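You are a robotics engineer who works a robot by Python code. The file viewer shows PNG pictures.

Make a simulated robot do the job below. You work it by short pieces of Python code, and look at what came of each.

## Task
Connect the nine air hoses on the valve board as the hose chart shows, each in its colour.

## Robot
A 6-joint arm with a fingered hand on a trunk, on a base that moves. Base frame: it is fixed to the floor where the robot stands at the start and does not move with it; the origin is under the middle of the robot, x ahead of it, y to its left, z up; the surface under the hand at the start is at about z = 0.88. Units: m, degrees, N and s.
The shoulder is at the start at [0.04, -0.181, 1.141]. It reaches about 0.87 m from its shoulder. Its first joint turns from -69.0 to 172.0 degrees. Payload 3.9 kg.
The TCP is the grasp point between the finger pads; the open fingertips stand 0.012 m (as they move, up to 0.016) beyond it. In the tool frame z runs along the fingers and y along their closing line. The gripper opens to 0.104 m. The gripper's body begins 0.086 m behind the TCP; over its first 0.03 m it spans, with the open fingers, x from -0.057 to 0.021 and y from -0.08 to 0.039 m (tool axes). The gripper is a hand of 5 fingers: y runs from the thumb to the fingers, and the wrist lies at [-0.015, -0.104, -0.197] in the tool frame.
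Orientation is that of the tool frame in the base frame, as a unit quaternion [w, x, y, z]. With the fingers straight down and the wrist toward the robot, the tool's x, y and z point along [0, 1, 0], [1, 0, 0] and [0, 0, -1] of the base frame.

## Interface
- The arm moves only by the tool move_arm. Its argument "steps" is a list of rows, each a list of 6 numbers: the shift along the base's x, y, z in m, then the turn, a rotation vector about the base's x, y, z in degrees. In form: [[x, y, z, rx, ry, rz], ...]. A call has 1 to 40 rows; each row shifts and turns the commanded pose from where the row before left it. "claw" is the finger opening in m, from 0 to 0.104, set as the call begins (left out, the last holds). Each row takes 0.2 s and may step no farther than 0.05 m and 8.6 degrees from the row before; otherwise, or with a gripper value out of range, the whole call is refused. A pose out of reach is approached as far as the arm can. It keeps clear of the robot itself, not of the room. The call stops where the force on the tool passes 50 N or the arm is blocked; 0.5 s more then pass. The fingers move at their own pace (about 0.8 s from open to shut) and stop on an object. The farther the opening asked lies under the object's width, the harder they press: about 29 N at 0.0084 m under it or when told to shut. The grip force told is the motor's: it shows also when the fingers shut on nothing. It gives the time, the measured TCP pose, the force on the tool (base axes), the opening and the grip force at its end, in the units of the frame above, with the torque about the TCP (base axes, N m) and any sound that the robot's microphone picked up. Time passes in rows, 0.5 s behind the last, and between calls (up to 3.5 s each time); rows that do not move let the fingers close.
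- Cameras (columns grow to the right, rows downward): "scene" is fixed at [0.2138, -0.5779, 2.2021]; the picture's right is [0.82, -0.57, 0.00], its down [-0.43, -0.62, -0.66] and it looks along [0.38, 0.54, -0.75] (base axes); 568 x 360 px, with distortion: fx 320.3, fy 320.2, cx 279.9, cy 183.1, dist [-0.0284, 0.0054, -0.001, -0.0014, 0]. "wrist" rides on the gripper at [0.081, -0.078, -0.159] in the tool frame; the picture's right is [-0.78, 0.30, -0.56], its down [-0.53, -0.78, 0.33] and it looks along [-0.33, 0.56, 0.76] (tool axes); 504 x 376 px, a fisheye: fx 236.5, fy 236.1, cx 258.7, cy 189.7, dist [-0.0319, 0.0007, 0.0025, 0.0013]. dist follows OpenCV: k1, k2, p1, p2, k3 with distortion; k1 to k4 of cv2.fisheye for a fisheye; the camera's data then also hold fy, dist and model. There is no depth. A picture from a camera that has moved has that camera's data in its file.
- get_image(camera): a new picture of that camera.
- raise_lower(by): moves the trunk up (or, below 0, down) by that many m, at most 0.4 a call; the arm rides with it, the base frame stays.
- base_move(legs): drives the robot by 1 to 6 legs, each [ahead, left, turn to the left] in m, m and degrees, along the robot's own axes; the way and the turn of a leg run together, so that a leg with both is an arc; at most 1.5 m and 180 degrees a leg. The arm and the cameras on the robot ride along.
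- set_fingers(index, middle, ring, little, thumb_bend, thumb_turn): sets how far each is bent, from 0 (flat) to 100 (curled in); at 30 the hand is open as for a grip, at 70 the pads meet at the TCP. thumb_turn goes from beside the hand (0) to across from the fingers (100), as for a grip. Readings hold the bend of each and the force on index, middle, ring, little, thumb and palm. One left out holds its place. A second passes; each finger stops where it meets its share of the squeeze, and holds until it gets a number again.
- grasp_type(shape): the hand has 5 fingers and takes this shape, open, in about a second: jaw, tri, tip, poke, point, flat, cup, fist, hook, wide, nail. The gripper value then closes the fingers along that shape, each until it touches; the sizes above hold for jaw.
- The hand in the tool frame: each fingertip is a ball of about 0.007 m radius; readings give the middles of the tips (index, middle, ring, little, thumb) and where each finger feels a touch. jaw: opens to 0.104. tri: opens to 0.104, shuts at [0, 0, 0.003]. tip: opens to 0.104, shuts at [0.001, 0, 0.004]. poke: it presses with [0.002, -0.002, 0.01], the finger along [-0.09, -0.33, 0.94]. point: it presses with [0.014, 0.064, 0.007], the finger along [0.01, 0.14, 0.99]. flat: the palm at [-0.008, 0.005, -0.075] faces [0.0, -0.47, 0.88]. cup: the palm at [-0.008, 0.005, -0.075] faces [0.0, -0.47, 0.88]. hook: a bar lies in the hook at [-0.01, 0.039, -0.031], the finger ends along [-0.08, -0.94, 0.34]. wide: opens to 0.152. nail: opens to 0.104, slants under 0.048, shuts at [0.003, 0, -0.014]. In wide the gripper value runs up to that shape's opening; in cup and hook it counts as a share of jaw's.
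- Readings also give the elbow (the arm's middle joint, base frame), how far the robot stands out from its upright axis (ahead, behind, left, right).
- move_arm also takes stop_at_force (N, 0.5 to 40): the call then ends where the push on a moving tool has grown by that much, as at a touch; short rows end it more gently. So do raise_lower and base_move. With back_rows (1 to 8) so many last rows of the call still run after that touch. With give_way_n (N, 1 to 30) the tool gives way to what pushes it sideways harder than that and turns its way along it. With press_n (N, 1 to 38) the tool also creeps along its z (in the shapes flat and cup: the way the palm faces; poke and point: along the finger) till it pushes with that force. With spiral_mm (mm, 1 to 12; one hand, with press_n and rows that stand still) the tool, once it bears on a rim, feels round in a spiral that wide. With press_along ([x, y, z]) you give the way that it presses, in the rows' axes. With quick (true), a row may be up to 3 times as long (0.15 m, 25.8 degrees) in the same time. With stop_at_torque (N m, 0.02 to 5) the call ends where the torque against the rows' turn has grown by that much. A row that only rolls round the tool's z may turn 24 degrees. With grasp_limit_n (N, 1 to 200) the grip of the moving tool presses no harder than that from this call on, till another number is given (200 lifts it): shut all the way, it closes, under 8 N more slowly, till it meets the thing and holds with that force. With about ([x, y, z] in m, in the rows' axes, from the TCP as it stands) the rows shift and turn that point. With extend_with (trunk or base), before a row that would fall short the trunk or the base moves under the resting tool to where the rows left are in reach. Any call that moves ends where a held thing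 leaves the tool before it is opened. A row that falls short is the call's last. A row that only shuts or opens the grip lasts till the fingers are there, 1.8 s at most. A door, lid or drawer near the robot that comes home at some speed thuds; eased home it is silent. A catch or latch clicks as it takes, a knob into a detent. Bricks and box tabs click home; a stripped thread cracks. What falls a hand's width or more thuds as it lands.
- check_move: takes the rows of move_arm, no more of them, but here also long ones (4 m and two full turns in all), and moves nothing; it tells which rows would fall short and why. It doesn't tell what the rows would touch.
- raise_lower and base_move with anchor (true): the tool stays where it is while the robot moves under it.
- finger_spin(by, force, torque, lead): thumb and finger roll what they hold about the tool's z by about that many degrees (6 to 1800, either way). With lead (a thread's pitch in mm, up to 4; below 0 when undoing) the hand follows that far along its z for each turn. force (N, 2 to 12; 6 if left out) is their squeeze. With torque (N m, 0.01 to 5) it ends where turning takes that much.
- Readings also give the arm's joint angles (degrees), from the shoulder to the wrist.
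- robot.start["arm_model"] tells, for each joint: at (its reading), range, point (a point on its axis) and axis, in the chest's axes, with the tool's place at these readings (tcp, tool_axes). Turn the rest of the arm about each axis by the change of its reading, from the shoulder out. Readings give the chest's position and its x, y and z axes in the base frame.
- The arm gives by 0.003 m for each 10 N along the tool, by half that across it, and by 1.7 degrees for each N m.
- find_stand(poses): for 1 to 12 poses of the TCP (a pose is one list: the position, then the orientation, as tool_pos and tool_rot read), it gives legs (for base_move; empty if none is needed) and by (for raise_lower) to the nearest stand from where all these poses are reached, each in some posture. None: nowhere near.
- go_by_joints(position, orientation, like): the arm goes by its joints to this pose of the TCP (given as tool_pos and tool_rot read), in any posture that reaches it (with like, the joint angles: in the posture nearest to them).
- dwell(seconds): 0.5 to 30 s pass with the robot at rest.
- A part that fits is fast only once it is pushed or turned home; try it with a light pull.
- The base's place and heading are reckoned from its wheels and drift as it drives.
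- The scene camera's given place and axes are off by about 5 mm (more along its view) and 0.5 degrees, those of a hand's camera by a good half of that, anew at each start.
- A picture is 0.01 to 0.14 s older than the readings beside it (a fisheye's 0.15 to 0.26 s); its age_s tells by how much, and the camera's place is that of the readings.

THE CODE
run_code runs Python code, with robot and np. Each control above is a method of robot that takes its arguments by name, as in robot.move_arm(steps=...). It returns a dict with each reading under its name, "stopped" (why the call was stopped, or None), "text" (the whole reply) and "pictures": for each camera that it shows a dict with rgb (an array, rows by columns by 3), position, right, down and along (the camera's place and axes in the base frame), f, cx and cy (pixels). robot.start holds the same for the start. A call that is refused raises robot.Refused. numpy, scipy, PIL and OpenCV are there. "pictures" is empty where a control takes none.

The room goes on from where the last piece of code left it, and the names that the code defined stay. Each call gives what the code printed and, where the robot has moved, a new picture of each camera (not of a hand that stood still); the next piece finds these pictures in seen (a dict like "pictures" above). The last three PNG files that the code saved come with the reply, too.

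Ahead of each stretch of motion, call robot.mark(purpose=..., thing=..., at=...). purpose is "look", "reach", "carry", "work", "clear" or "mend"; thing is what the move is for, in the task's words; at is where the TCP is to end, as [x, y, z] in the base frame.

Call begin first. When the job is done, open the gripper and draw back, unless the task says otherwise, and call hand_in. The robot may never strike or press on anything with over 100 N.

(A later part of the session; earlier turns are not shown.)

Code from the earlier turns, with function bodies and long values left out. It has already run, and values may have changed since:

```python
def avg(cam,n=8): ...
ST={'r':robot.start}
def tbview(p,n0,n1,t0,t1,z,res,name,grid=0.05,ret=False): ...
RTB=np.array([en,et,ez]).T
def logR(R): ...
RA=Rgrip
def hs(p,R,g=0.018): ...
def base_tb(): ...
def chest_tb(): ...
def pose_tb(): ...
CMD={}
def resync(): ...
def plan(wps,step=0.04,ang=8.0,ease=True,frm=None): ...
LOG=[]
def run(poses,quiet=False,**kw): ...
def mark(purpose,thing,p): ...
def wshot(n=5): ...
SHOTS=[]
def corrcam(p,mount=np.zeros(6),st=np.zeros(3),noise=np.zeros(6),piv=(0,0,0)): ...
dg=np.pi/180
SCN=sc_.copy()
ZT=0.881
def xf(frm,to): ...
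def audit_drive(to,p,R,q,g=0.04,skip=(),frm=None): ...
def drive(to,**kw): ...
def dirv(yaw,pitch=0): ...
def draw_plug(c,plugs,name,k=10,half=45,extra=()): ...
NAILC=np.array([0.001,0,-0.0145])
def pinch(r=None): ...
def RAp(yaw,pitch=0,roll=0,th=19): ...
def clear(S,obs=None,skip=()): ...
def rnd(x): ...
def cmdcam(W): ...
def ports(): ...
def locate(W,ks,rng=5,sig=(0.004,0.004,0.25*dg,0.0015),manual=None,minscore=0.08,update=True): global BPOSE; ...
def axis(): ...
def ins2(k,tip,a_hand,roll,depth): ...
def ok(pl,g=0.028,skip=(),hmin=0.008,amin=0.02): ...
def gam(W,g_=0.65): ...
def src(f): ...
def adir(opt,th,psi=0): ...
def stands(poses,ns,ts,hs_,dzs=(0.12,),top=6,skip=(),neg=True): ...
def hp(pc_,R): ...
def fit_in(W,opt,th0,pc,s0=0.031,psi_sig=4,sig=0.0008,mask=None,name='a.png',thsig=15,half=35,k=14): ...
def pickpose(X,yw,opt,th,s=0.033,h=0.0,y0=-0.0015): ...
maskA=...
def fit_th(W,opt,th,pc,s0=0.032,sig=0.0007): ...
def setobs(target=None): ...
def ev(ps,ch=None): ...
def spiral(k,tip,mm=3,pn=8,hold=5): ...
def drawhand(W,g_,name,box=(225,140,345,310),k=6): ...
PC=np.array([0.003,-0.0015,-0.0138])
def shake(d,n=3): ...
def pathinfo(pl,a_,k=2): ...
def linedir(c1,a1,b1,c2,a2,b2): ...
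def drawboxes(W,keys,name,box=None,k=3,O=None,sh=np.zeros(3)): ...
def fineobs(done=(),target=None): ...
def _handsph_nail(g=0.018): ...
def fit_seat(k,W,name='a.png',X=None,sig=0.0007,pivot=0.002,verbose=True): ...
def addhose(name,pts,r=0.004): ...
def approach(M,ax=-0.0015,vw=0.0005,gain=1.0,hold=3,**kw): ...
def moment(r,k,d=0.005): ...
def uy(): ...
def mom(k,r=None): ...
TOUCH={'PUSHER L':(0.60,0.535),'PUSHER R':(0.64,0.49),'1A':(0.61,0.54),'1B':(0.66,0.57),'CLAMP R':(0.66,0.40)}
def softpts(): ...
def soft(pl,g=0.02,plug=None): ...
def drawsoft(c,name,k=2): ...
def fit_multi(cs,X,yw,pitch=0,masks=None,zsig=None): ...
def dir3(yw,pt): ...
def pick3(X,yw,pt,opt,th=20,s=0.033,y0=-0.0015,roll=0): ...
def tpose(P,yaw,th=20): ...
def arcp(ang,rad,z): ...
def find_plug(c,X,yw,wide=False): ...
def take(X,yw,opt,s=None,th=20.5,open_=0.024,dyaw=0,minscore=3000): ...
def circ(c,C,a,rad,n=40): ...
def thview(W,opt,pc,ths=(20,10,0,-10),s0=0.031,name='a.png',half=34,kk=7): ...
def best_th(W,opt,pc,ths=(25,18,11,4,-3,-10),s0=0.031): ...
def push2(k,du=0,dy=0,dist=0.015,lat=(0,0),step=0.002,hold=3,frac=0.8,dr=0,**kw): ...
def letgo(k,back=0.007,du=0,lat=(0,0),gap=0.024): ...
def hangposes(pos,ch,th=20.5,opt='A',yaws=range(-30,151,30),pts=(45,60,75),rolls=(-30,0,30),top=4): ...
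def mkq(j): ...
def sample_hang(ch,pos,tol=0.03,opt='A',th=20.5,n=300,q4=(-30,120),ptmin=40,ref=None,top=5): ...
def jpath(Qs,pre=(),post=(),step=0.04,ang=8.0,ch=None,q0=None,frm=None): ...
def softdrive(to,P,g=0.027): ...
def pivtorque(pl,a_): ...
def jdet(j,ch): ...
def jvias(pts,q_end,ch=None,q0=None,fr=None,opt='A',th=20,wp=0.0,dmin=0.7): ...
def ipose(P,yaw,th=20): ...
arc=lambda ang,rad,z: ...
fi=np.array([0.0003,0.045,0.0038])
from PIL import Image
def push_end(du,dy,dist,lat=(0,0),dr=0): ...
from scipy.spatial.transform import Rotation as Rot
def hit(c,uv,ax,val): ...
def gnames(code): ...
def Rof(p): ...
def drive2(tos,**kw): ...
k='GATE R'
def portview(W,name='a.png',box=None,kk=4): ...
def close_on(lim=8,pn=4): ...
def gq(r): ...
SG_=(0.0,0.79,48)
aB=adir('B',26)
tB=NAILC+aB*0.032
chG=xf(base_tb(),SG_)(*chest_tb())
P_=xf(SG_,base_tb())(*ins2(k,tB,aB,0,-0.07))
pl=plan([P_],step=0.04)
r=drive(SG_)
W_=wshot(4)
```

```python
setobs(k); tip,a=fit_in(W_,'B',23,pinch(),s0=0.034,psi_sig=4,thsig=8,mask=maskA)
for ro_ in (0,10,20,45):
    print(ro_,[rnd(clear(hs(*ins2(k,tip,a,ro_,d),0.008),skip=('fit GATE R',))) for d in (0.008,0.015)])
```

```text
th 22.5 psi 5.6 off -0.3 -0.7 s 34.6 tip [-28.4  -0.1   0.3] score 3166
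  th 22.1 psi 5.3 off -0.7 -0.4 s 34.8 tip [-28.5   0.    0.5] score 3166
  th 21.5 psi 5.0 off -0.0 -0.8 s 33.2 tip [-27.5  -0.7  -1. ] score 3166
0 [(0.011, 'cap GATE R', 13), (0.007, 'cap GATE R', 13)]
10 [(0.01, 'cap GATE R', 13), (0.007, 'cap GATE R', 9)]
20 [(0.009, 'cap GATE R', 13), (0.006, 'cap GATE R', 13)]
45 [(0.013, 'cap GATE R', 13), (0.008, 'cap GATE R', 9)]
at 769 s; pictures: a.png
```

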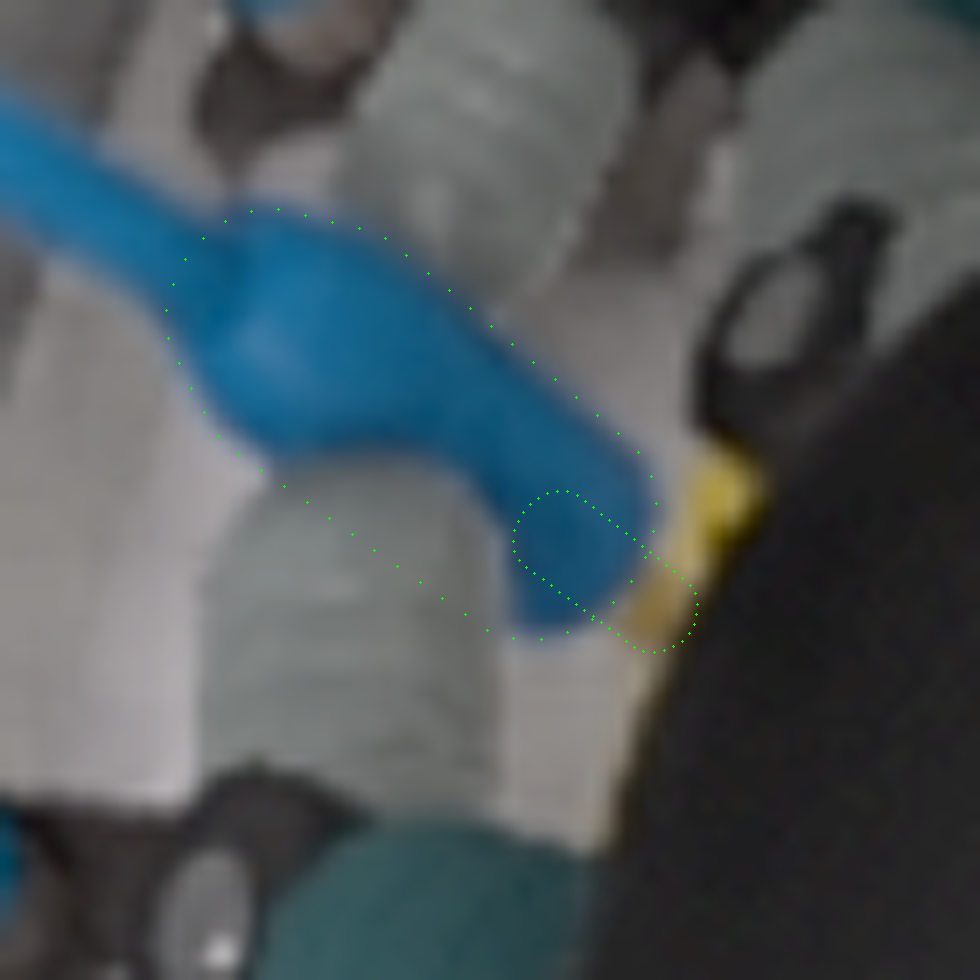

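```python
tip,a=fit_th(W_,'B',21,pinch(),s0=0.034)
E=ins2(k,tip,a,0,-0.005)
pl=plan([E],step=0.025)
if ok(pl,0.008,skip=('fit GATE R',),hmin=0.003):
    r=run(pl,hold=1); print(gq(r))
    W_=wshot(4); c=locate(W_,['P','STOP R','STOP L'],rng=5); portview(W_,'b.png')
    tip,a=fit_in(W_,'B',21,pinch(),s0=0.034,psi_sig=4,thsig=6,mask=maskA)
    print('tip-mouth',((CMD['p']+CMD['R']@tip-ports()[k])*1e3).round(1),(CMD['R']@a).round(3))
```

```text
th 21 psi 5.6 off [-0.5 -0.5] s 33.7 score 3208 tip [-27.8  -0.1  -0.7]
rows 4 ikerr 0.000 jump 8 margin (44, 3, [31, 51, 75, 63, -71, -55]) arm (0.073, 'reg', 6, 3) hand (0.018, 'cap GATE R', 13, 3) end [31, 51, 75, 63, -71, -55]
t 770.5 stop: None | tcp [0.7764 0.8188 1.0383] err mm [-0.7 -1.9  0.7] [-0.1  0.2 -0.1] | F [ 0.  -0.9 -0.2] gap 0.008 grip 6.1 ff [6.2, 0.0, 0.0, 0.1, 6.0, 0.0]
    {'touch': [[0.0037, 0.0039, -0.0144], None, None, None, [0.002, -0.01, -0.0137]]}
770.5 gap 8.0 F 6.2 | tipz -14.2 -15.1 touchz -14.4 -13.7 dy 13.9 tips dy 23.4
board [ 8.077e-01  6.476e-01  7.671e-01 -2.000e-04] shift mm [-0.8 -1.4  0.1] res px {'P': 0.2, 'STOP R': 0.3, 'STOP L': 0.3}
(141, 123, 327, 376) 3
  th 22.3 psi 6.1 off -0.1 -0.9 s 32.5 tip [-27.1  -0.5  -1.6] score 3237
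  th 21.4 psi 5.8 off -0.8 -0.7 s 32.8 tip [-27.3  -0.4  -1.4] score 3225
  th 22.8 psi 6.7 off -0.3 -0.7 s 33.6 tip [-27.9   0.2  -0.8] score 3223
tip-mouth [-4.4  0.4  0.7] [ 1.     0.018 -0.022]
at 771 s; pictures: scene, wrist, b.png, a.png
```

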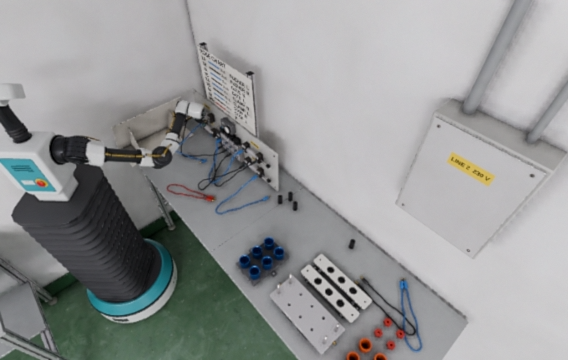

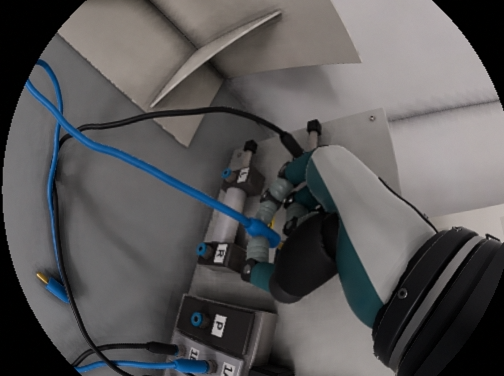

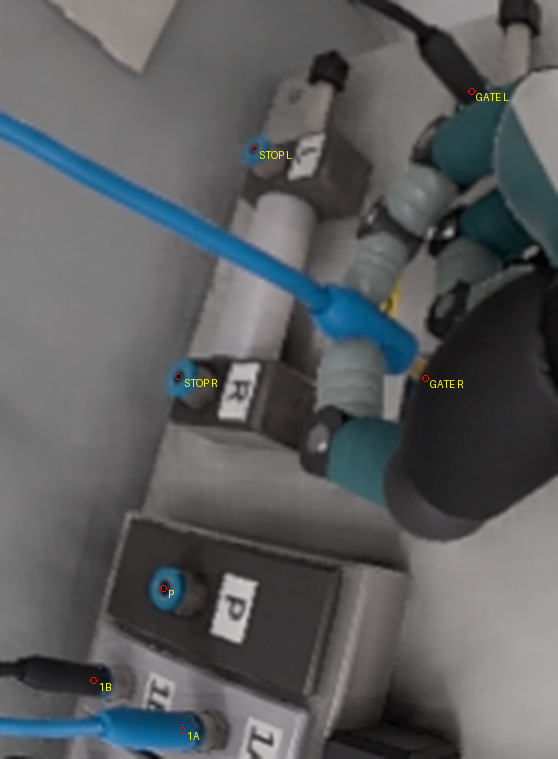

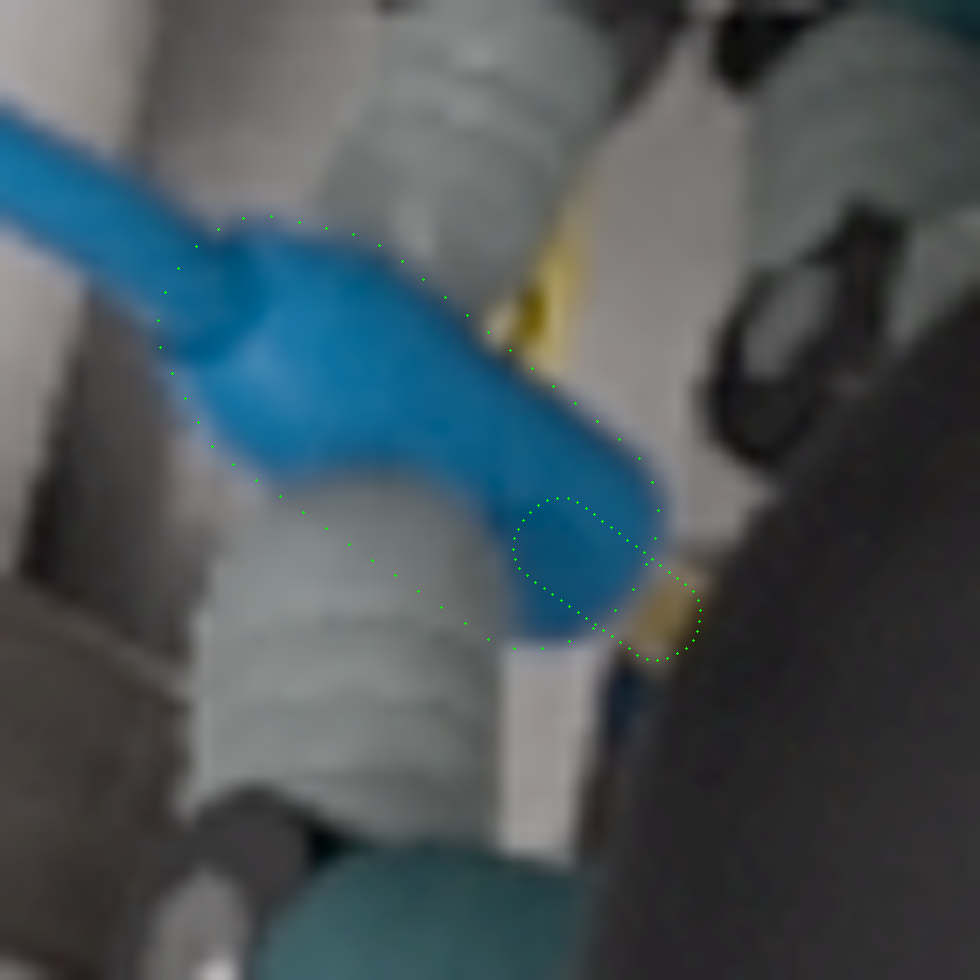

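```python
def Rr(r):
    w_,x_,y_,z_=r['tool_rot']; return RTB.T@Rot.from_quat([x_,y_,z_,w_]).as_matrix()
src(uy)
prev=None
for r in LOG:
    t_=r['time_s']
    if 290<t_<303 or 374<t_<391:
        d=np.degrees(logR(Rr(prev).T@Rr(r))) if prev else 0
        print(t_,((np.array(r['tool_pos'])@RTB)*1e3).round(1),np.round(d,1),(RTB.T@np.array(r.get('mean force',r['wrist_force']))).round(1),r['finger forces'][0],r['fingertips'][0],r['fingertips'][4],r.get('heard')); prev=r
mark('work','push blue hose plug into GATE R',ins2(k,tip,a,0,0.015)[0])
e_=CMD['p']+CMD['R']@tip-ports()[k]
r=run([(CMD['p']-e_-axis()*0.0015,CMD['R'])],hold=1,claw=0,grasp_limit_n=22); print(gq(r))
r=spiral(k,tip,mm=4); mom(k); print(gq(r))
```

```text
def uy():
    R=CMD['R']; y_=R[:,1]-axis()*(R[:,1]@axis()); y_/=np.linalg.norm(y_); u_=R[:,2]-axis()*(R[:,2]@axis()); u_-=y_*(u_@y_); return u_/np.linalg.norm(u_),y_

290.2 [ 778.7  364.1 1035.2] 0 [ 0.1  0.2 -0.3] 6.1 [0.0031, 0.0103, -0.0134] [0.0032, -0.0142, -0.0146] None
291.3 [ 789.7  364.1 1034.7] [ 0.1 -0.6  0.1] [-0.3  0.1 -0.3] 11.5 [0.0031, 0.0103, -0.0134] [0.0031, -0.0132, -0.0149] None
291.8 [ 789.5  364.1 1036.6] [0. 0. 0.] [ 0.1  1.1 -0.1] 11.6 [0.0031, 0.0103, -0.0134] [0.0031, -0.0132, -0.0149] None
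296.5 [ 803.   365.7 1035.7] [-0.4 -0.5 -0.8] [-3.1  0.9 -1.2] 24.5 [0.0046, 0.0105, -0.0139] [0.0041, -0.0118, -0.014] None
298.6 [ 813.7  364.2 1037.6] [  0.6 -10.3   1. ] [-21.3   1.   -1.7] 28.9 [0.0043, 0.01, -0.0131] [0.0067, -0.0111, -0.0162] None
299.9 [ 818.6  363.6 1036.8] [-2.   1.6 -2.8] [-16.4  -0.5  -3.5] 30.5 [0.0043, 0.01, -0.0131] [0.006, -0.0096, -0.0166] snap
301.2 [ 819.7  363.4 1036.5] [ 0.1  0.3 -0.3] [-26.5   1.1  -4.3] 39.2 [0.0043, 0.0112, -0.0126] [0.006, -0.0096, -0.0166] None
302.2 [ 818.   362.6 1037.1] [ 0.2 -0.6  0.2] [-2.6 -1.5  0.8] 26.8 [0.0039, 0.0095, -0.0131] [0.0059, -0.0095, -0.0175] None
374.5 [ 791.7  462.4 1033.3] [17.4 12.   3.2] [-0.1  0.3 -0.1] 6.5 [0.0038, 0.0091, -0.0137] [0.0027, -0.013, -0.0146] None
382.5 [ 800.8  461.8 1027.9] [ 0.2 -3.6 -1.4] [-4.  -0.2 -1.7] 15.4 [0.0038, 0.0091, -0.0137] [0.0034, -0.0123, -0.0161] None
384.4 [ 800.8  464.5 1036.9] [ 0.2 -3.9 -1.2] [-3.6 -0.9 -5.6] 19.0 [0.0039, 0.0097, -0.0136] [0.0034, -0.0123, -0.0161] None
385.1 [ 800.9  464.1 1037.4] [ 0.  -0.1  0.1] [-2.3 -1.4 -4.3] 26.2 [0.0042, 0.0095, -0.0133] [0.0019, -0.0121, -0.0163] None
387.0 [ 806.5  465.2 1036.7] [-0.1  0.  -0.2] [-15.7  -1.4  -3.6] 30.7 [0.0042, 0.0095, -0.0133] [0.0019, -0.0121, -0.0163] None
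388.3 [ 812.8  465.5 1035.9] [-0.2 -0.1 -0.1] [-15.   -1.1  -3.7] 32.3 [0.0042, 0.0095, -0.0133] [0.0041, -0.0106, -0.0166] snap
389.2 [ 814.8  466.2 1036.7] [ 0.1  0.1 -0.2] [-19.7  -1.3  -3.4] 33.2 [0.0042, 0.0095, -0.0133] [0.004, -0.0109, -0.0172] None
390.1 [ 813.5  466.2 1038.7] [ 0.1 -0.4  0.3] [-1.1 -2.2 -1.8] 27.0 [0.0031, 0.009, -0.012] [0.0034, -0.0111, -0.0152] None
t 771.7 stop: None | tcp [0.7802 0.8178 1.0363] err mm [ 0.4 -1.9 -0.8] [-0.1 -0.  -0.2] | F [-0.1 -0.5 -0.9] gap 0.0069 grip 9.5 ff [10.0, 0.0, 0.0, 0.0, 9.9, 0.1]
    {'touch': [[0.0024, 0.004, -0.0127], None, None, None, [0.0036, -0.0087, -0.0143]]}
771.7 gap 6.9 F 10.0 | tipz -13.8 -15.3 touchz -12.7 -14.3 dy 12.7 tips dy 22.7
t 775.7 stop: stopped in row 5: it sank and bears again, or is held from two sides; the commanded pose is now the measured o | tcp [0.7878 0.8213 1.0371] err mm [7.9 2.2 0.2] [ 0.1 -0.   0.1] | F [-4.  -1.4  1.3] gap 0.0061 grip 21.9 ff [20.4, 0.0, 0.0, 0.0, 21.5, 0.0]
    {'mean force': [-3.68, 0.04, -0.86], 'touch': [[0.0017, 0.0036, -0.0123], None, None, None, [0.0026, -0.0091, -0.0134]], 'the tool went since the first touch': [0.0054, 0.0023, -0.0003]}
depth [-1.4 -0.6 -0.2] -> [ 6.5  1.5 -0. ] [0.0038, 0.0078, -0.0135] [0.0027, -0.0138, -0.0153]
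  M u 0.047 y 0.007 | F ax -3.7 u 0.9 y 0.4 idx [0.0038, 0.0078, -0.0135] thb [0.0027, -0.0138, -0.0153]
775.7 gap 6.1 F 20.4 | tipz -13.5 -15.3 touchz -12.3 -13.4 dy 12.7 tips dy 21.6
at 776 s; pictures: scene, wrist
```

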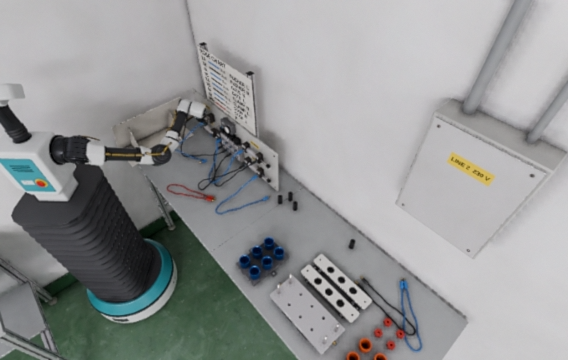

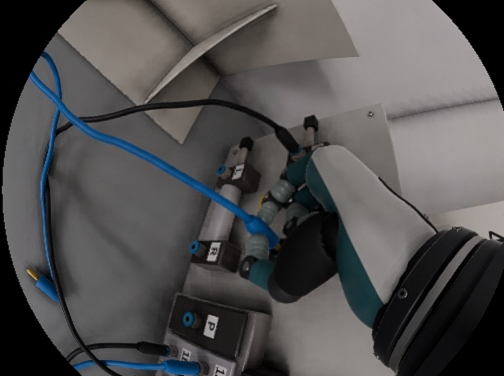

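```python
print(rnd(clear(hs(*push_end(-3,-5,0.013),0.008),skip=('fit GATE R',))))
r=push2(k,-3,-5,0.016,lat=(-0.0005,-0.001),claw=0,grasp_limit_n=28); print(gq(r))
```

```text
(0.007, 'cap GATE R', 12)
t 777.9 stop: None | tcp [0.7954 0.8212 1.0369] err mm [-9.2  0.3 -1.3] [0. 0. 0.] | F [-23.4  -2.7  -1.1] gap 0.0063 grip 28.0 ff [25.1, 0.1, 0.0, 0.1, 31.6, 0.0]
    {'mean force': [-22.45, -4.37, -1.21], 'touch': [[0.002, 0.0032, -0.0124], None, None, None, [0.0073, -0.0075, -0.0134]]}
  M u 0.190 y -0.051 | F ax -22.8 u 1.1 y -1.6 idx [0.0038, 0.0078, -0.0135] thb [0.0081, -0.0135, -0.0162]
777.9 gap 6.3 F 25.1 | tipz -13.5 -16.2 touchz -12.4 -13.4 dy 10.7 tips dy 21.3
at 778 s; pictures: scene, wrist
```

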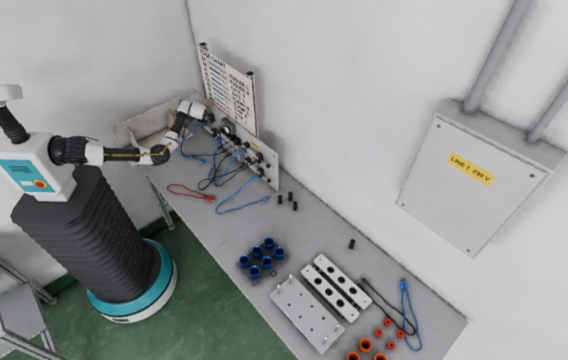

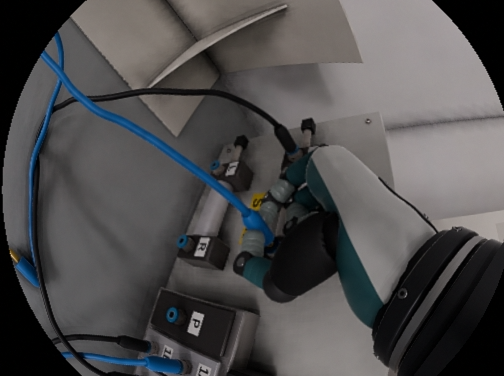

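```python
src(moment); print(uy(), ST['r']['wrist_torque'] if 'wrist_torque' in ST['r'] else list(ST['r']))
W_=wshot(4); W_['cmd']=pose_tb(); cc=cmdcam(W_); Xp=ports()[k]
ims=[draw_plug(gam(cc,0.7),[(Xp+axis()*d,axis())],None,half=34,k=12) for d in (0.008,0.015)]
J=Image.new('RGB',(ims[0].width*2,ims[0].height)); [J.paste(I,(i*I.width,0)) for i,I in enumerate(ims)]; J.save('a.png')
for r in LOG:
    t_=r['time_s']
    if 296<t_<302 or 385<t_<390 or 702<t_<706 or t_>775:
        R=Rr(r); print(t_,'T tool',(R.T@RTB.T@np.array(r['wrist_torque'])).round(3),'F tool',(R.T@RTB.T@np.array(r['wrist_force'])).round(1))
```

```text
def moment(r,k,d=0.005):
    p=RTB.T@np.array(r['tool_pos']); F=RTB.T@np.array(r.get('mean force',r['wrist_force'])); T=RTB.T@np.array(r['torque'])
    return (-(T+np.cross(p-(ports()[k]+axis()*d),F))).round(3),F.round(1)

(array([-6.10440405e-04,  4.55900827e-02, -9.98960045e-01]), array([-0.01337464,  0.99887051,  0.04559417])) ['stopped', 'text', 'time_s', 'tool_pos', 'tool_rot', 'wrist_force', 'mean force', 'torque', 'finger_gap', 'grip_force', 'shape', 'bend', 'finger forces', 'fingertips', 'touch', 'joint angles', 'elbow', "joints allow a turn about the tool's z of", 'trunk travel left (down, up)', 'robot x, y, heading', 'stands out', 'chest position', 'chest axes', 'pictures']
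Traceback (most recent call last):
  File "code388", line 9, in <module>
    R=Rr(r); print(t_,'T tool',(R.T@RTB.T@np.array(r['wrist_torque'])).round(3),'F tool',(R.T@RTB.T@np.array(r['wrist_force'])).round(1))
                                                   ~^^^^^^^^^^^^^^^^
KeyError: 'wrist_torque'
at 778 s; pictures: a.png
```

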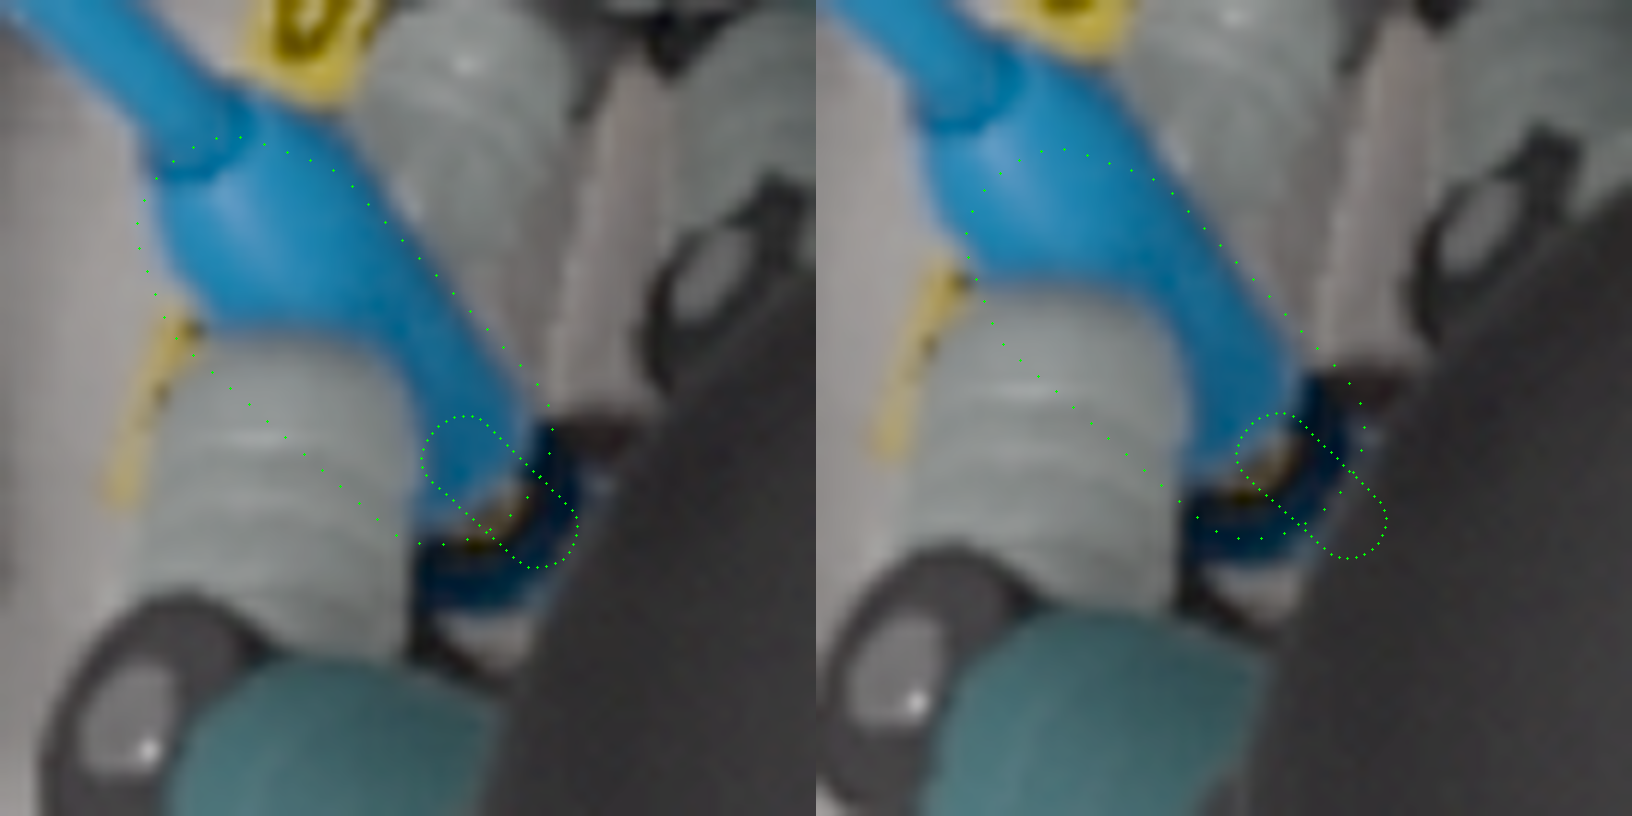

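```python
print(rnd(clear(hs(*push_end(-9,0,-0.002),0.008),skip=('fit GATE R',))))
r=push2(k,-9,0,0.003,lat=(0,-0.0015),claw=0,grasp_limit_n=28); print(gq(r))
```

```text
(0.007, 'cap GATE R', 12)
t 779.2 stop: None | tcp [0.8011 0.8204 1.0366] err mm [-6.2 -0.5 -1.6] [0. 0. 0.] | F [-18.1  -1.6  -2.2] gap 0.0055 grip 27.9 ff [23.1, 0.0, 0.0, 0.0, 27.7, 0.0]
    {'mean force': [-17.54, -3.62, -1.7], 'touch': [[0.0023, 0.0031, -0.012], None, None, None, [0.0071, -0.0088, -0.0142]]}
  M u 0.063 y -0.030 | F ax -17.8 u 1.6 y -1.5 idx [0.0038, 0.0078, -0.0135] thb [0.008, -0.0116, -0.0166]
779.2 gap 5.5 F 23.1 | tipz -13.5 -16.6 touchz -12.0 -14.2 dy 11.9 tips dy 19.4
at 779 s; pictures: scene, wrist
```

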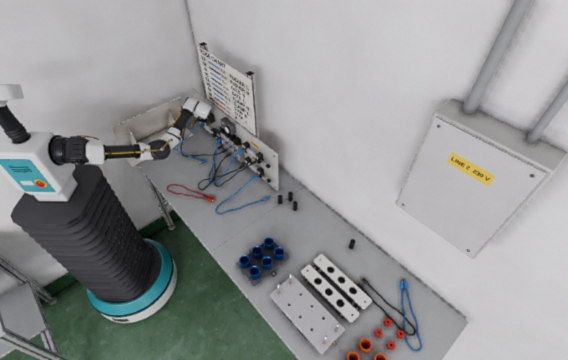

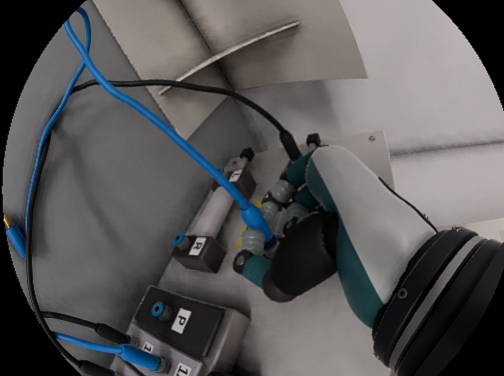

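```python
r=push2(k,-3,0,0.004,lat=(-0.0005,0),claw=0,grasp_limit_n=28); print(gq(r))
W_=wshot(4); W_['cmd']=pose_tb(); cc=cmdcam(W_); Xp=ports()[k]
ims=[draw_plug(gam(cc,0.7),[(Xp+axis()*d,axis())],None,half=34,k=12) for d in (0.011,0.015)]
J=Image.new('RGB',(ims[0].width*2,ims[0].height)); [J.paste(I,(i*I.width,0)) for i,I in enumerate(ims)]; J.save('a.png')
```

```text
t 780.3 stop: None | tcp [0.8053 0.8218 1.0376] err mm [-5.7  0.3 -1.1] [0. 0. 0.] | F [-17.6  -2.6  -2.8] gap 0.0048 grip 28.1 ff [21.6, 0.1, 7.7, 0.0, 28.3, 0.0]
    {'mean force': [-17.18, -4.86, -2.44], 'touch': [[0.0031, 0.0032, -0.013], None, [-0.0325, 0.0062, -0.0366], None, [0.0078, -0.0083, -0.0136]], 'heard': 'snap'}
  M u 0.159 y 0.256 | F ax -17.6 u 2.3 y -2.8 idx [0.0038, 0.0078, -0.0135] thb [0.0092, -0.0119, -0.016]
780.3 gap 4.8 F 21.6 | tipz -13.5 -16.0 touchz -13.0 -13.6 dy 11.5 tips dy 19.7
at 780 s; pictures: scene, wrist, a.png
```

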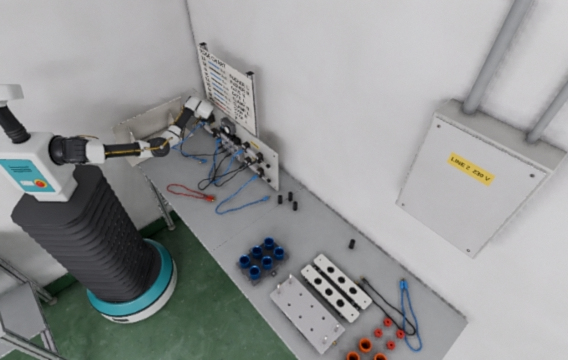

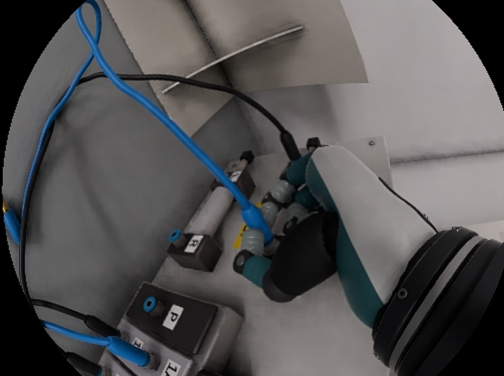

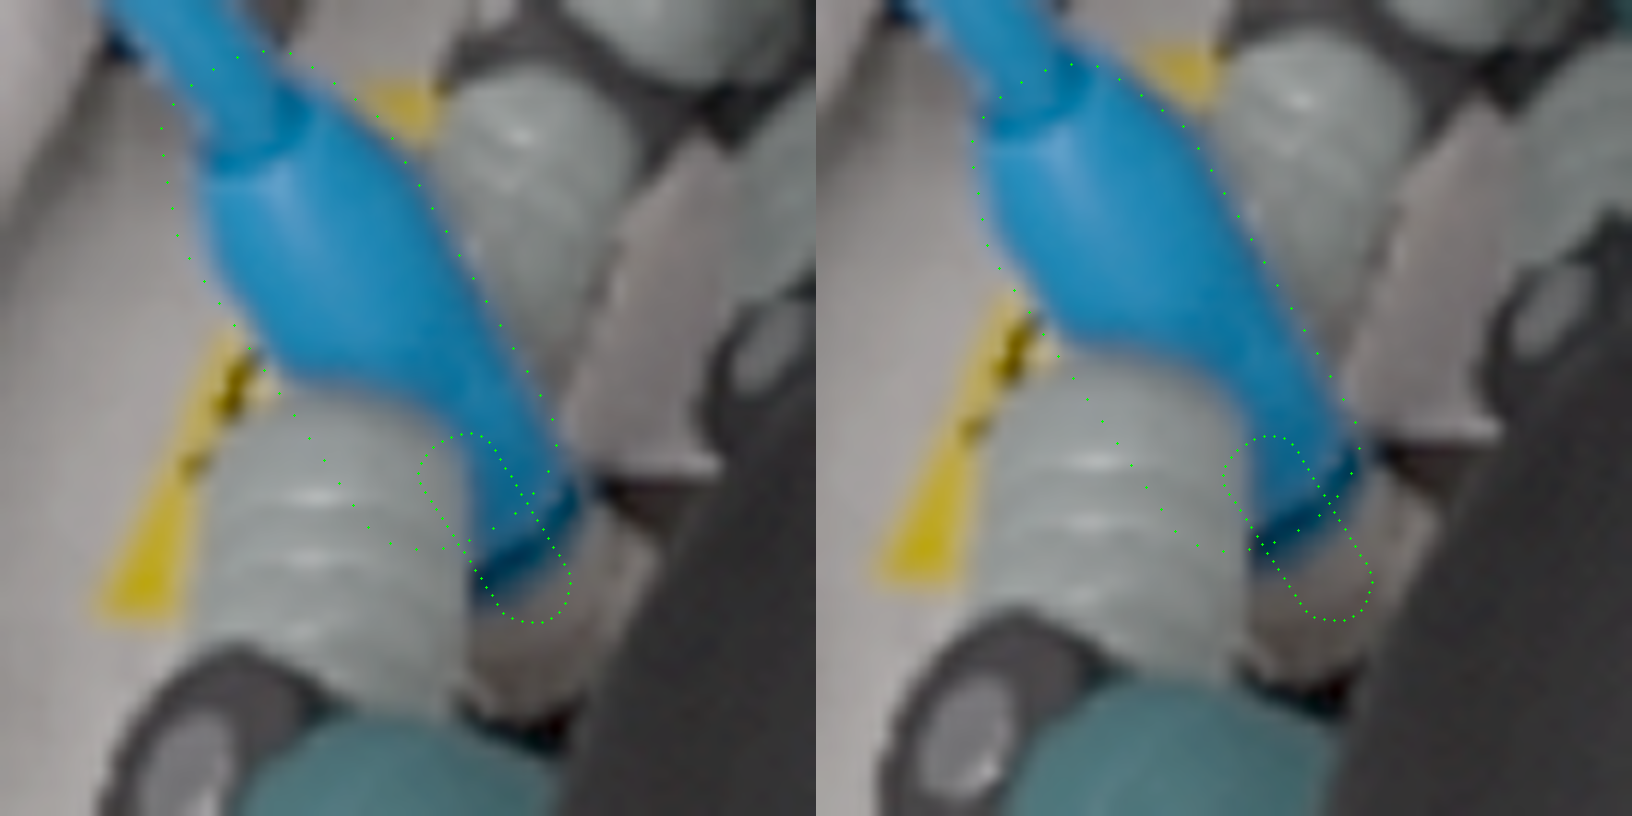

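```python
r=letgo(k,0.007,-7,lat=(0.0005,0.002),gap=0.023); resync()
S=avg('scene',4); sc_=corrcam(S,SCN)
tbview(gam(sc_,0.9),0.36,0.9,0.35,1.1,ZT+0.005,0.0008,'b.png',grid=0.05)
W0=SHOTS[-4]; print(W0['r']['time_s']); tbview(gam(cmdcam(W0),0.7),0.46,0.82,0.6,1.0,ZT+0.006,0.0005,'a.png',grid=0.04)
```

```text
t 783.8 stop: None | tcp [0.8038 0.8212 1.0385] err mm [-0.7 -1.   0.2] [0. 0. 0.] | F [-2.  -0.5  1.2] gap 0.0251 grip 0.0 ff [0.0, 0.1, 1.9, 0.0, 0.0, 0.0]
    {'mean force': [0.17, -0.74, 0.27], 'touch': [None, None, [-0.0328, 0.0089, -0.0326], None, None]}
768.7
at 784 s; pictures: scene, wrist, b.png, a.png
```

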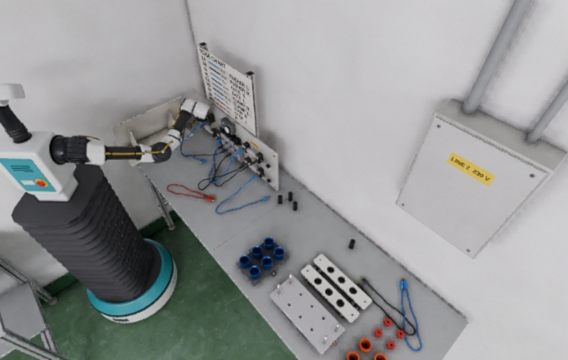

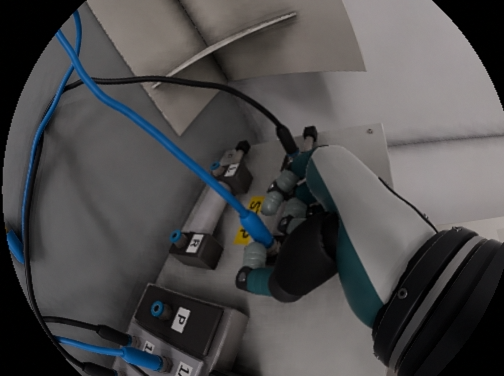

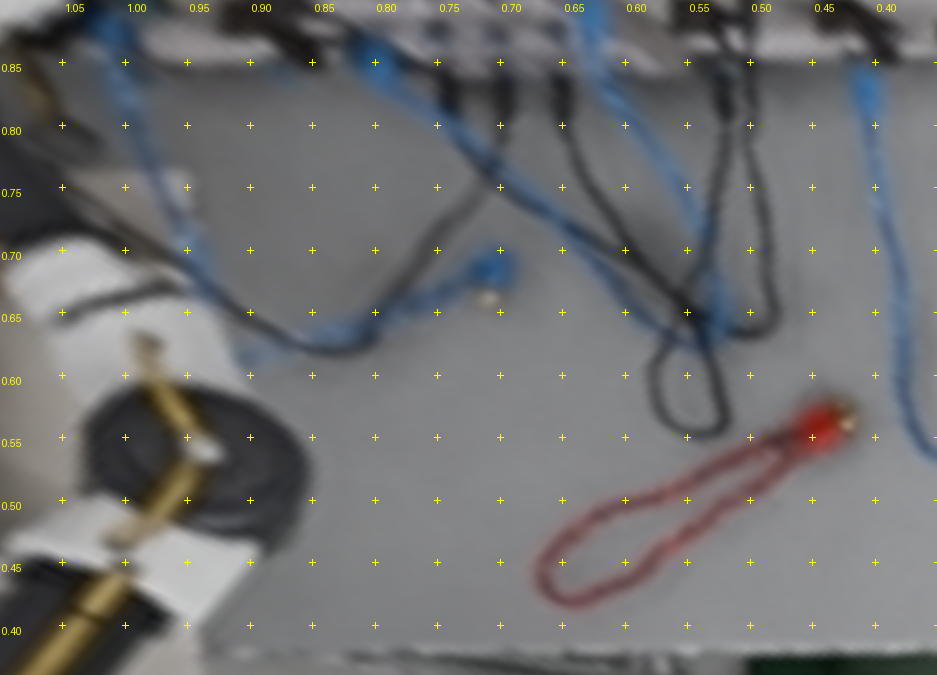

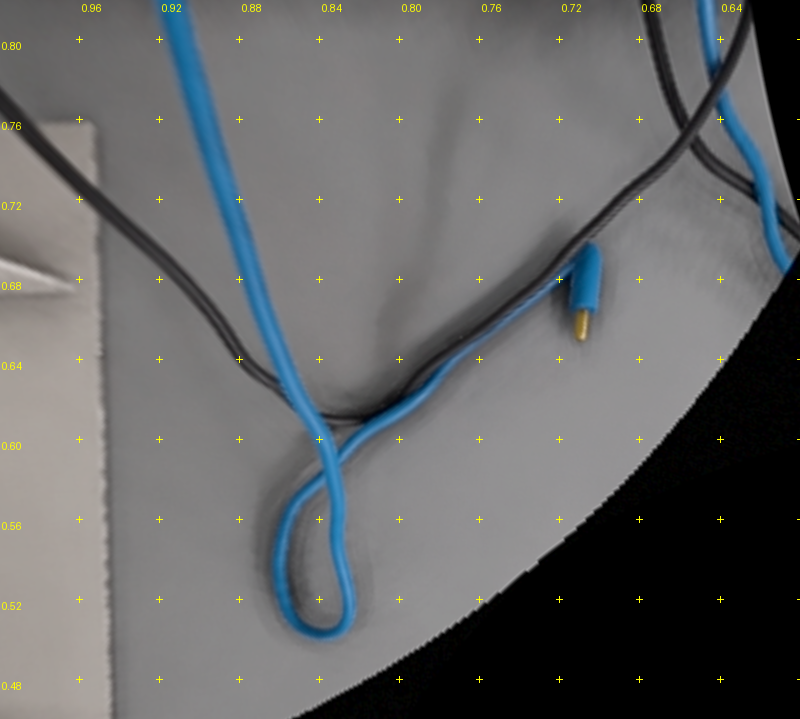

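```python
TOUCH['GATE R']=[0.56,0.84,0.895]
X2,y2,_=find_plug(cmdcam(W0),np.array([0.681,0.707,ZT+0.007]),178,wide=True)
def ipose2(P,yaw,th=5,roll=0): R=RA(yaw,th,roll); return np.array(P)-R@fi,R
k='2A'; setobs(k); aA=adir('A',21); tA=NAILC+aA*0.032
Pf=X2+dirv(y2)*0.007+[0,0,0.014]
for ro_ in (-10,10): print(ro_,(ipose2(Pf,135,5,ro_)[0]+ipose2(Pf,135,5,ro_)[1]@np.array([0,-0.046,0.003])).round(3))
ev([ipose2(Pf,135,5,10),ipose2(Pf+[-0.135,0.01,0],135,5,10),ipose2(Pf,160,0,10),ipose2(Pf+[-0.135,0.01,0],160,0,10),pickpose([0.545,0.715,ZT+0.007],172,'A',21)])
print('carry'); ev([hp([0.55,0.72,0.92],RAp(yv,0,0,21)) for yv in (135,90,45)]+[hp([0.62,0.69,0.93],RAp(15,0,10,21)),ins2(k,tA,aA,40,-0.06),ins2(k,tA,aA,40,0.015)])
```

```text
plug [0.6789 0.7077 0.888 ] yaw 176.2 score 4938
-10 [0.609 0.644 0.887]
10 [0.609 0.645 0.919]
-99 None (0.037, 'hose 1A', 14)
-99 None (0.037, 'table', 0)
40 ([-26, 86, 88, 103, -40, -35], (0.089, 'hose PUSHER L', 6)) (0.024, 'hose 1A', 14)
-99 None (0.037, 'table', 0)
45 ([-19, 72, 87, 118, -57, -51], (0.1, 'table', 6)) (-0.0, 'table', 0)
carry
-99 None (0.032, 'table', 0)
-99 None (0.032, 'table', 0)
22 ([-25, 39, 121, -7, -88, 120], (0.132, 'table', 7)) (0.032, 'table', 0)
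14 ([-11, 47, 109, 14, -100, 142], (0.161, 'table', 2)) (0.039, 'table', 0)
-99 None (0.037, 'hose 1A', 4)
35 ([15, 61, 70, 50, -80, 134], (0.057, 'gauge', 6)) (0.013, 'fit 3A', 2)
at 784 s; pictures: none, as the robot has not moved
```

```python
Xe=np.array([0.55,0.715,ZT+0.007])
seq=[ipose2(Pf,150,3,10),ipose2(Pf+[-0.13,0.008,0],150,3,10),pickpose(Xe,172,'A',21)]+[hp([0.55,0.72,0.92],RAp(yv,0,0,21)) for yv in (135,90,45)]+[hp([0.58,0.70,0.93],RAp(10,0,10,21))]
res=stands(seq,(-0.11,-0.05,0.0),(0.6,0.7,0.8),(20,30,40,50),dzs=(0.17,),top=8,skip=('table',))
```

```text
(13, [35, 35, 26, 45, 27, 13, 15], (-0.05, 0.7, 40, 0.17))
(13, [37, 39, 25, 51, 36, 25, 13], (-0.05, 0.8, 40, 0.17))
(12, [38, 35, 32, 43, 25, 15, 12], (-0.05, 0.6, 50, 0.17))
(8, [43, 34, 36, 44, 34, 22, 8], (-0.05, 0.7, 50, 0.17))
(7, [30, 34, 20, 45, 30, 7, 15], (0.0, 0.8, 30, 0.17))
(6, [28, 26, 26, 33, 16, 6, 13], (-0.05, 0.6, 40, 0.17))
(6, [36, 30, 36, 38, 18, 6, 7], (0.0, 0.6, 50, 0.17))
(4, [33, 30, 29, 39, 23, 4, 11], (0.0, 0.7, 40, 0.17))
at 784 s; pictures: none, as the robot has not moved
```

```python
S4=(-0.045,0.80,40); ch4=xf(base_tb(),S4)(*chest_tb()); ev(seq+[ins2(k,tA,aA,40,-0.06),ins2(k,tA,aA,40,0.015)],ch4)
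p0,R0=CMD['p'].copy(),CMD['R']
w=[(p0-R0[:,2]*0.015+[-0.006,0,0],R0),(p0+[-0.055,0.01,0.035],RA(175,-10,0))]
pl=plan(w,step=0.02)
good=ok(pl,0.024,skip=('plug GATE R','hose GATE R','fit GATE R'),hmin=0.003); soft(pl,0.024)
audit_drive(S4,*pl[-1],ST['qend'],g=0.024); softdrive(S4,pl[-1]); print(xf(base_tb(),S4)(*pl[-1])[0].round(3))
```

```text
37 ([24, 48, 68, 62, -78, -36], (0.097, 'hose PUSHER L', 6)) (0.026, 'hose 1A', 14)
35 ([-29, 84, 109, 78, -38, -1], (0.197, 'table', 6)) (0.037, 'table', 0)
27 ([19, 46, 66, 85, -88, -53], (0.1, 'table', 6)) (-0.0, 'table', 0)
47 ([-12, 65, 97, 87, -44, -3], (0.143, 'table', 6)) (0.032, 'table', 0)
33 ([-22, 55, 111, 21, -47, 78], (0.14, 'table', 7)) (0.032, 'table', 0)
26 ([-5, 26, 108, -12, -84, 98], (0.135, 'table', 7)) (0.032, 'table', 0)
11 ([10, 25, 97, -8, -103, 123], (0.137, 'table', 3)) (0.039, 'table', 0)
26 ([26, 47, 72, 37, -88, 128], (0.125, 'gauge', 6)) (0.037, 'hose 1A', 4)
-99 None (0.013, 'fit 3A', 2)
rows 5 ikerr 0.000 jump 7 margin (28, 4, [40, 50, 74, 64, -87, -49]) arm (0.058, 'reg', 6, 0) hand (0.014, 'cap GATE R', 12, 0) end [40, 50, 74, 64, -87, -49]
soft {'GATE R': (0.015, 0, 4)}
drive [-0.029  0.036 -8.3  ] arm (0.07292387090313467, 'chart', 6, np.float64(0.0)) hand (0.029390121161317465, 'hose GATE R', 4, np.float64(0.0)) max n 0.001
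soft {}
[0.7   0.728 1.074]
at 784 s; pictures: scene, wrist
```

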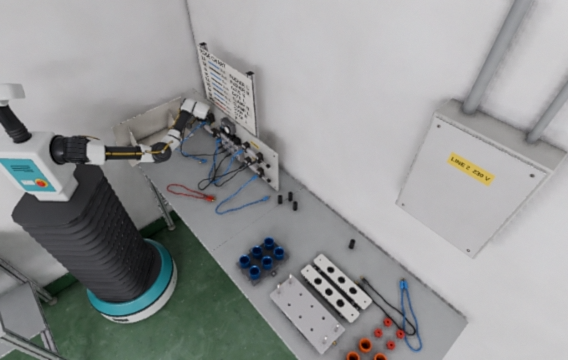

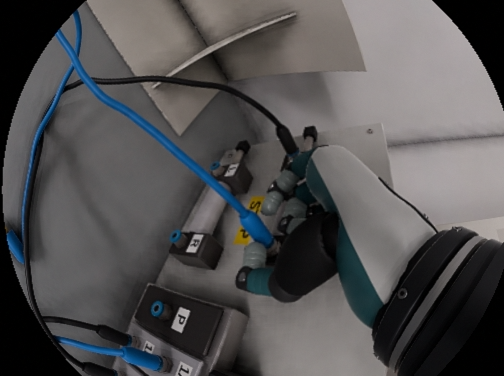

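```python
mark('clear','blue hose plug in GATE R',pl[-1][0]); r=run(pl)
mark('reach','free plug of the GATE R hose',ipose2(Pf,150,3,10)[0]); r=drive(S4)
pl=plan([ipose2(Pf+[-0.008,0,0.035],150,3,10)],step=0.035)
if ok(pl,0.075,hmin=0.008):
    soft(pl,0.075); r=run(pl,claw=0.075,hold=2)
    W_=wshot(4); c_=cmdcam(W_); X,yw,sc=find_plug(c_,X2,y2,wide=True)
    tbview(gam(c_,0.6),0.5,0.76,0.6,0.9,ZT+0.006,0.0003,'b.png',grid=0.02)
```

```text
t 785.3 stop: None | tcp [0.7503 0.8322 1.0707] err mm [ 1.5  1.  -2.8] [-0.   0.7 -1.4] | F [ 0.3 -0.3  0.5] gap 0.0241 grip 0.0 ff [0.1, 0.1, 0.0, 0.1, 0.0, 0.0]
t 787.0 stop: None | tcp [0.7018 0.728  1.0718] err mm None None | F [-0.1 -0.9  0.3] gap 0.0241 grip 0.1 ff [0.0, 0.0, 0.0, 0.0, 0.1, 0.0]
base [-0.043   0.7997 39.7   ]
rows 6 ikerr 0.000 jump 4 margin (29, 0, [37, 50, 74, 64, -86, -45]) arm (0.118, 'gauge', 6, 3) hand (0.038, 'hose 1A', 10, 4) end [21, 53, 76, 66, -80, -30]
soft {}
t 788.6 stop: None | tcp [0.6425 0.6707 0.9477] err mm [-0.   0.7 -0.8] [-0.2  0.   0.1] | F [-1.2 -0.3 -0.2] gap 0.0738 grip 0.1 ff [0.0, 0.1, 0.0, 0.0, 0.1, 0.0]
    {'mean force': [0.11, -0.19, 0.02]}
plug [0.6786 0.6999 0.888 ] yaw 166.5 score 5015
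at 789 s; pictures: scene, wrist, b.png
```

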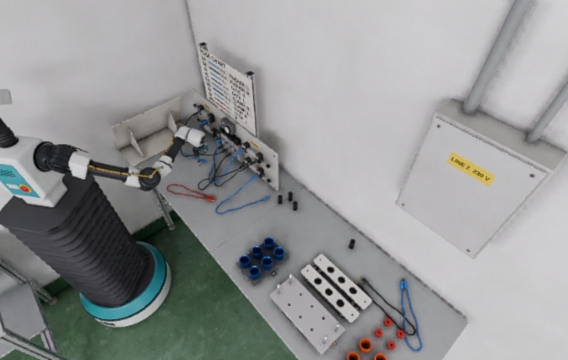

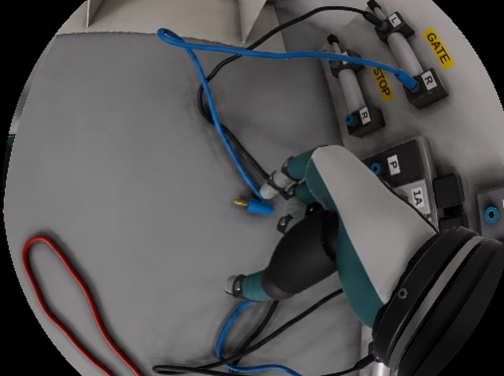

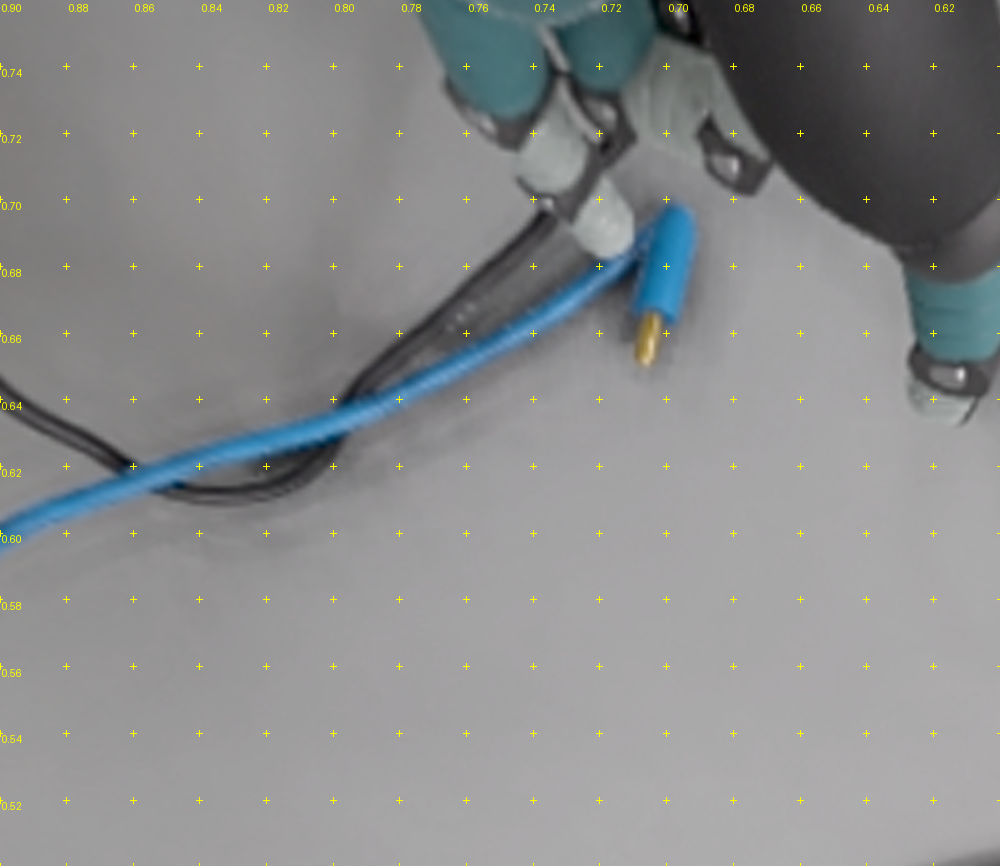

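```python
print(r['fingertips'][0]); f_=np.array(r['fingertips'][0]); R_=RA(150,3,10)
Pf=X+dirv(yw)*0.008+[0,0,0.0155]
pl=plan([(Pf+[0,0,0.01]-R_@f_,R_),(Pf-R_@f_,R_)],step=0.014)
mark('work','slide the folded blue plug clear',Pf+dirv(172)*0.125-R_@f_)
r=run(pl)
r=run([],hold=3,press_n=2.5,press_along=[0,0,-1]); print(r['fingertips'][0], (pose_tb()[0]+pose_tb()[1]@np.array(r['fingertips'][0])).round(4))
W_=wshot(3); c_=cmdcam(W_); tbview(gam(c_,0.6),0.62,0.74,0.64,0.78,ZT+0.014,0.0002,'b.png',grid=0.02)
```

```text
[-0.0002, 0.0441, 0.0032]
t 789.8 stop: None | tcp [0.6505 0.6643 0.9147] err mm [ 1.1 -0.3  0.4] [-0.2  0.   0.1] | F [ 0.   0.  -0.1] gap 0.0738 grip 0.2 ff [0.0, 0.1, 0.1, 0.1, 0.0, 0.0]
t 790.7 stop: None | tcp [0.6496 0.6652 0.9133] err mm [-0.1  0.7 -1.1] [-0.1 -0.   0.1] | F [-0.3 -0.2  0.5] gap 0.0738 grip 0.1 ff [0.7, 0.1, 0.1, 0.0, 0.1, 0.0]
    {'mean force': [-0.16, 0.22, 0.0], 'touch': [[0.002, 0.0493, 0.0112], None, None, None, None]}
[-0.0002, 0.0441, 0.0032] [0.671  0.7024 0.9024]
at 791 s; pictures: scene, wrist, b.png
```

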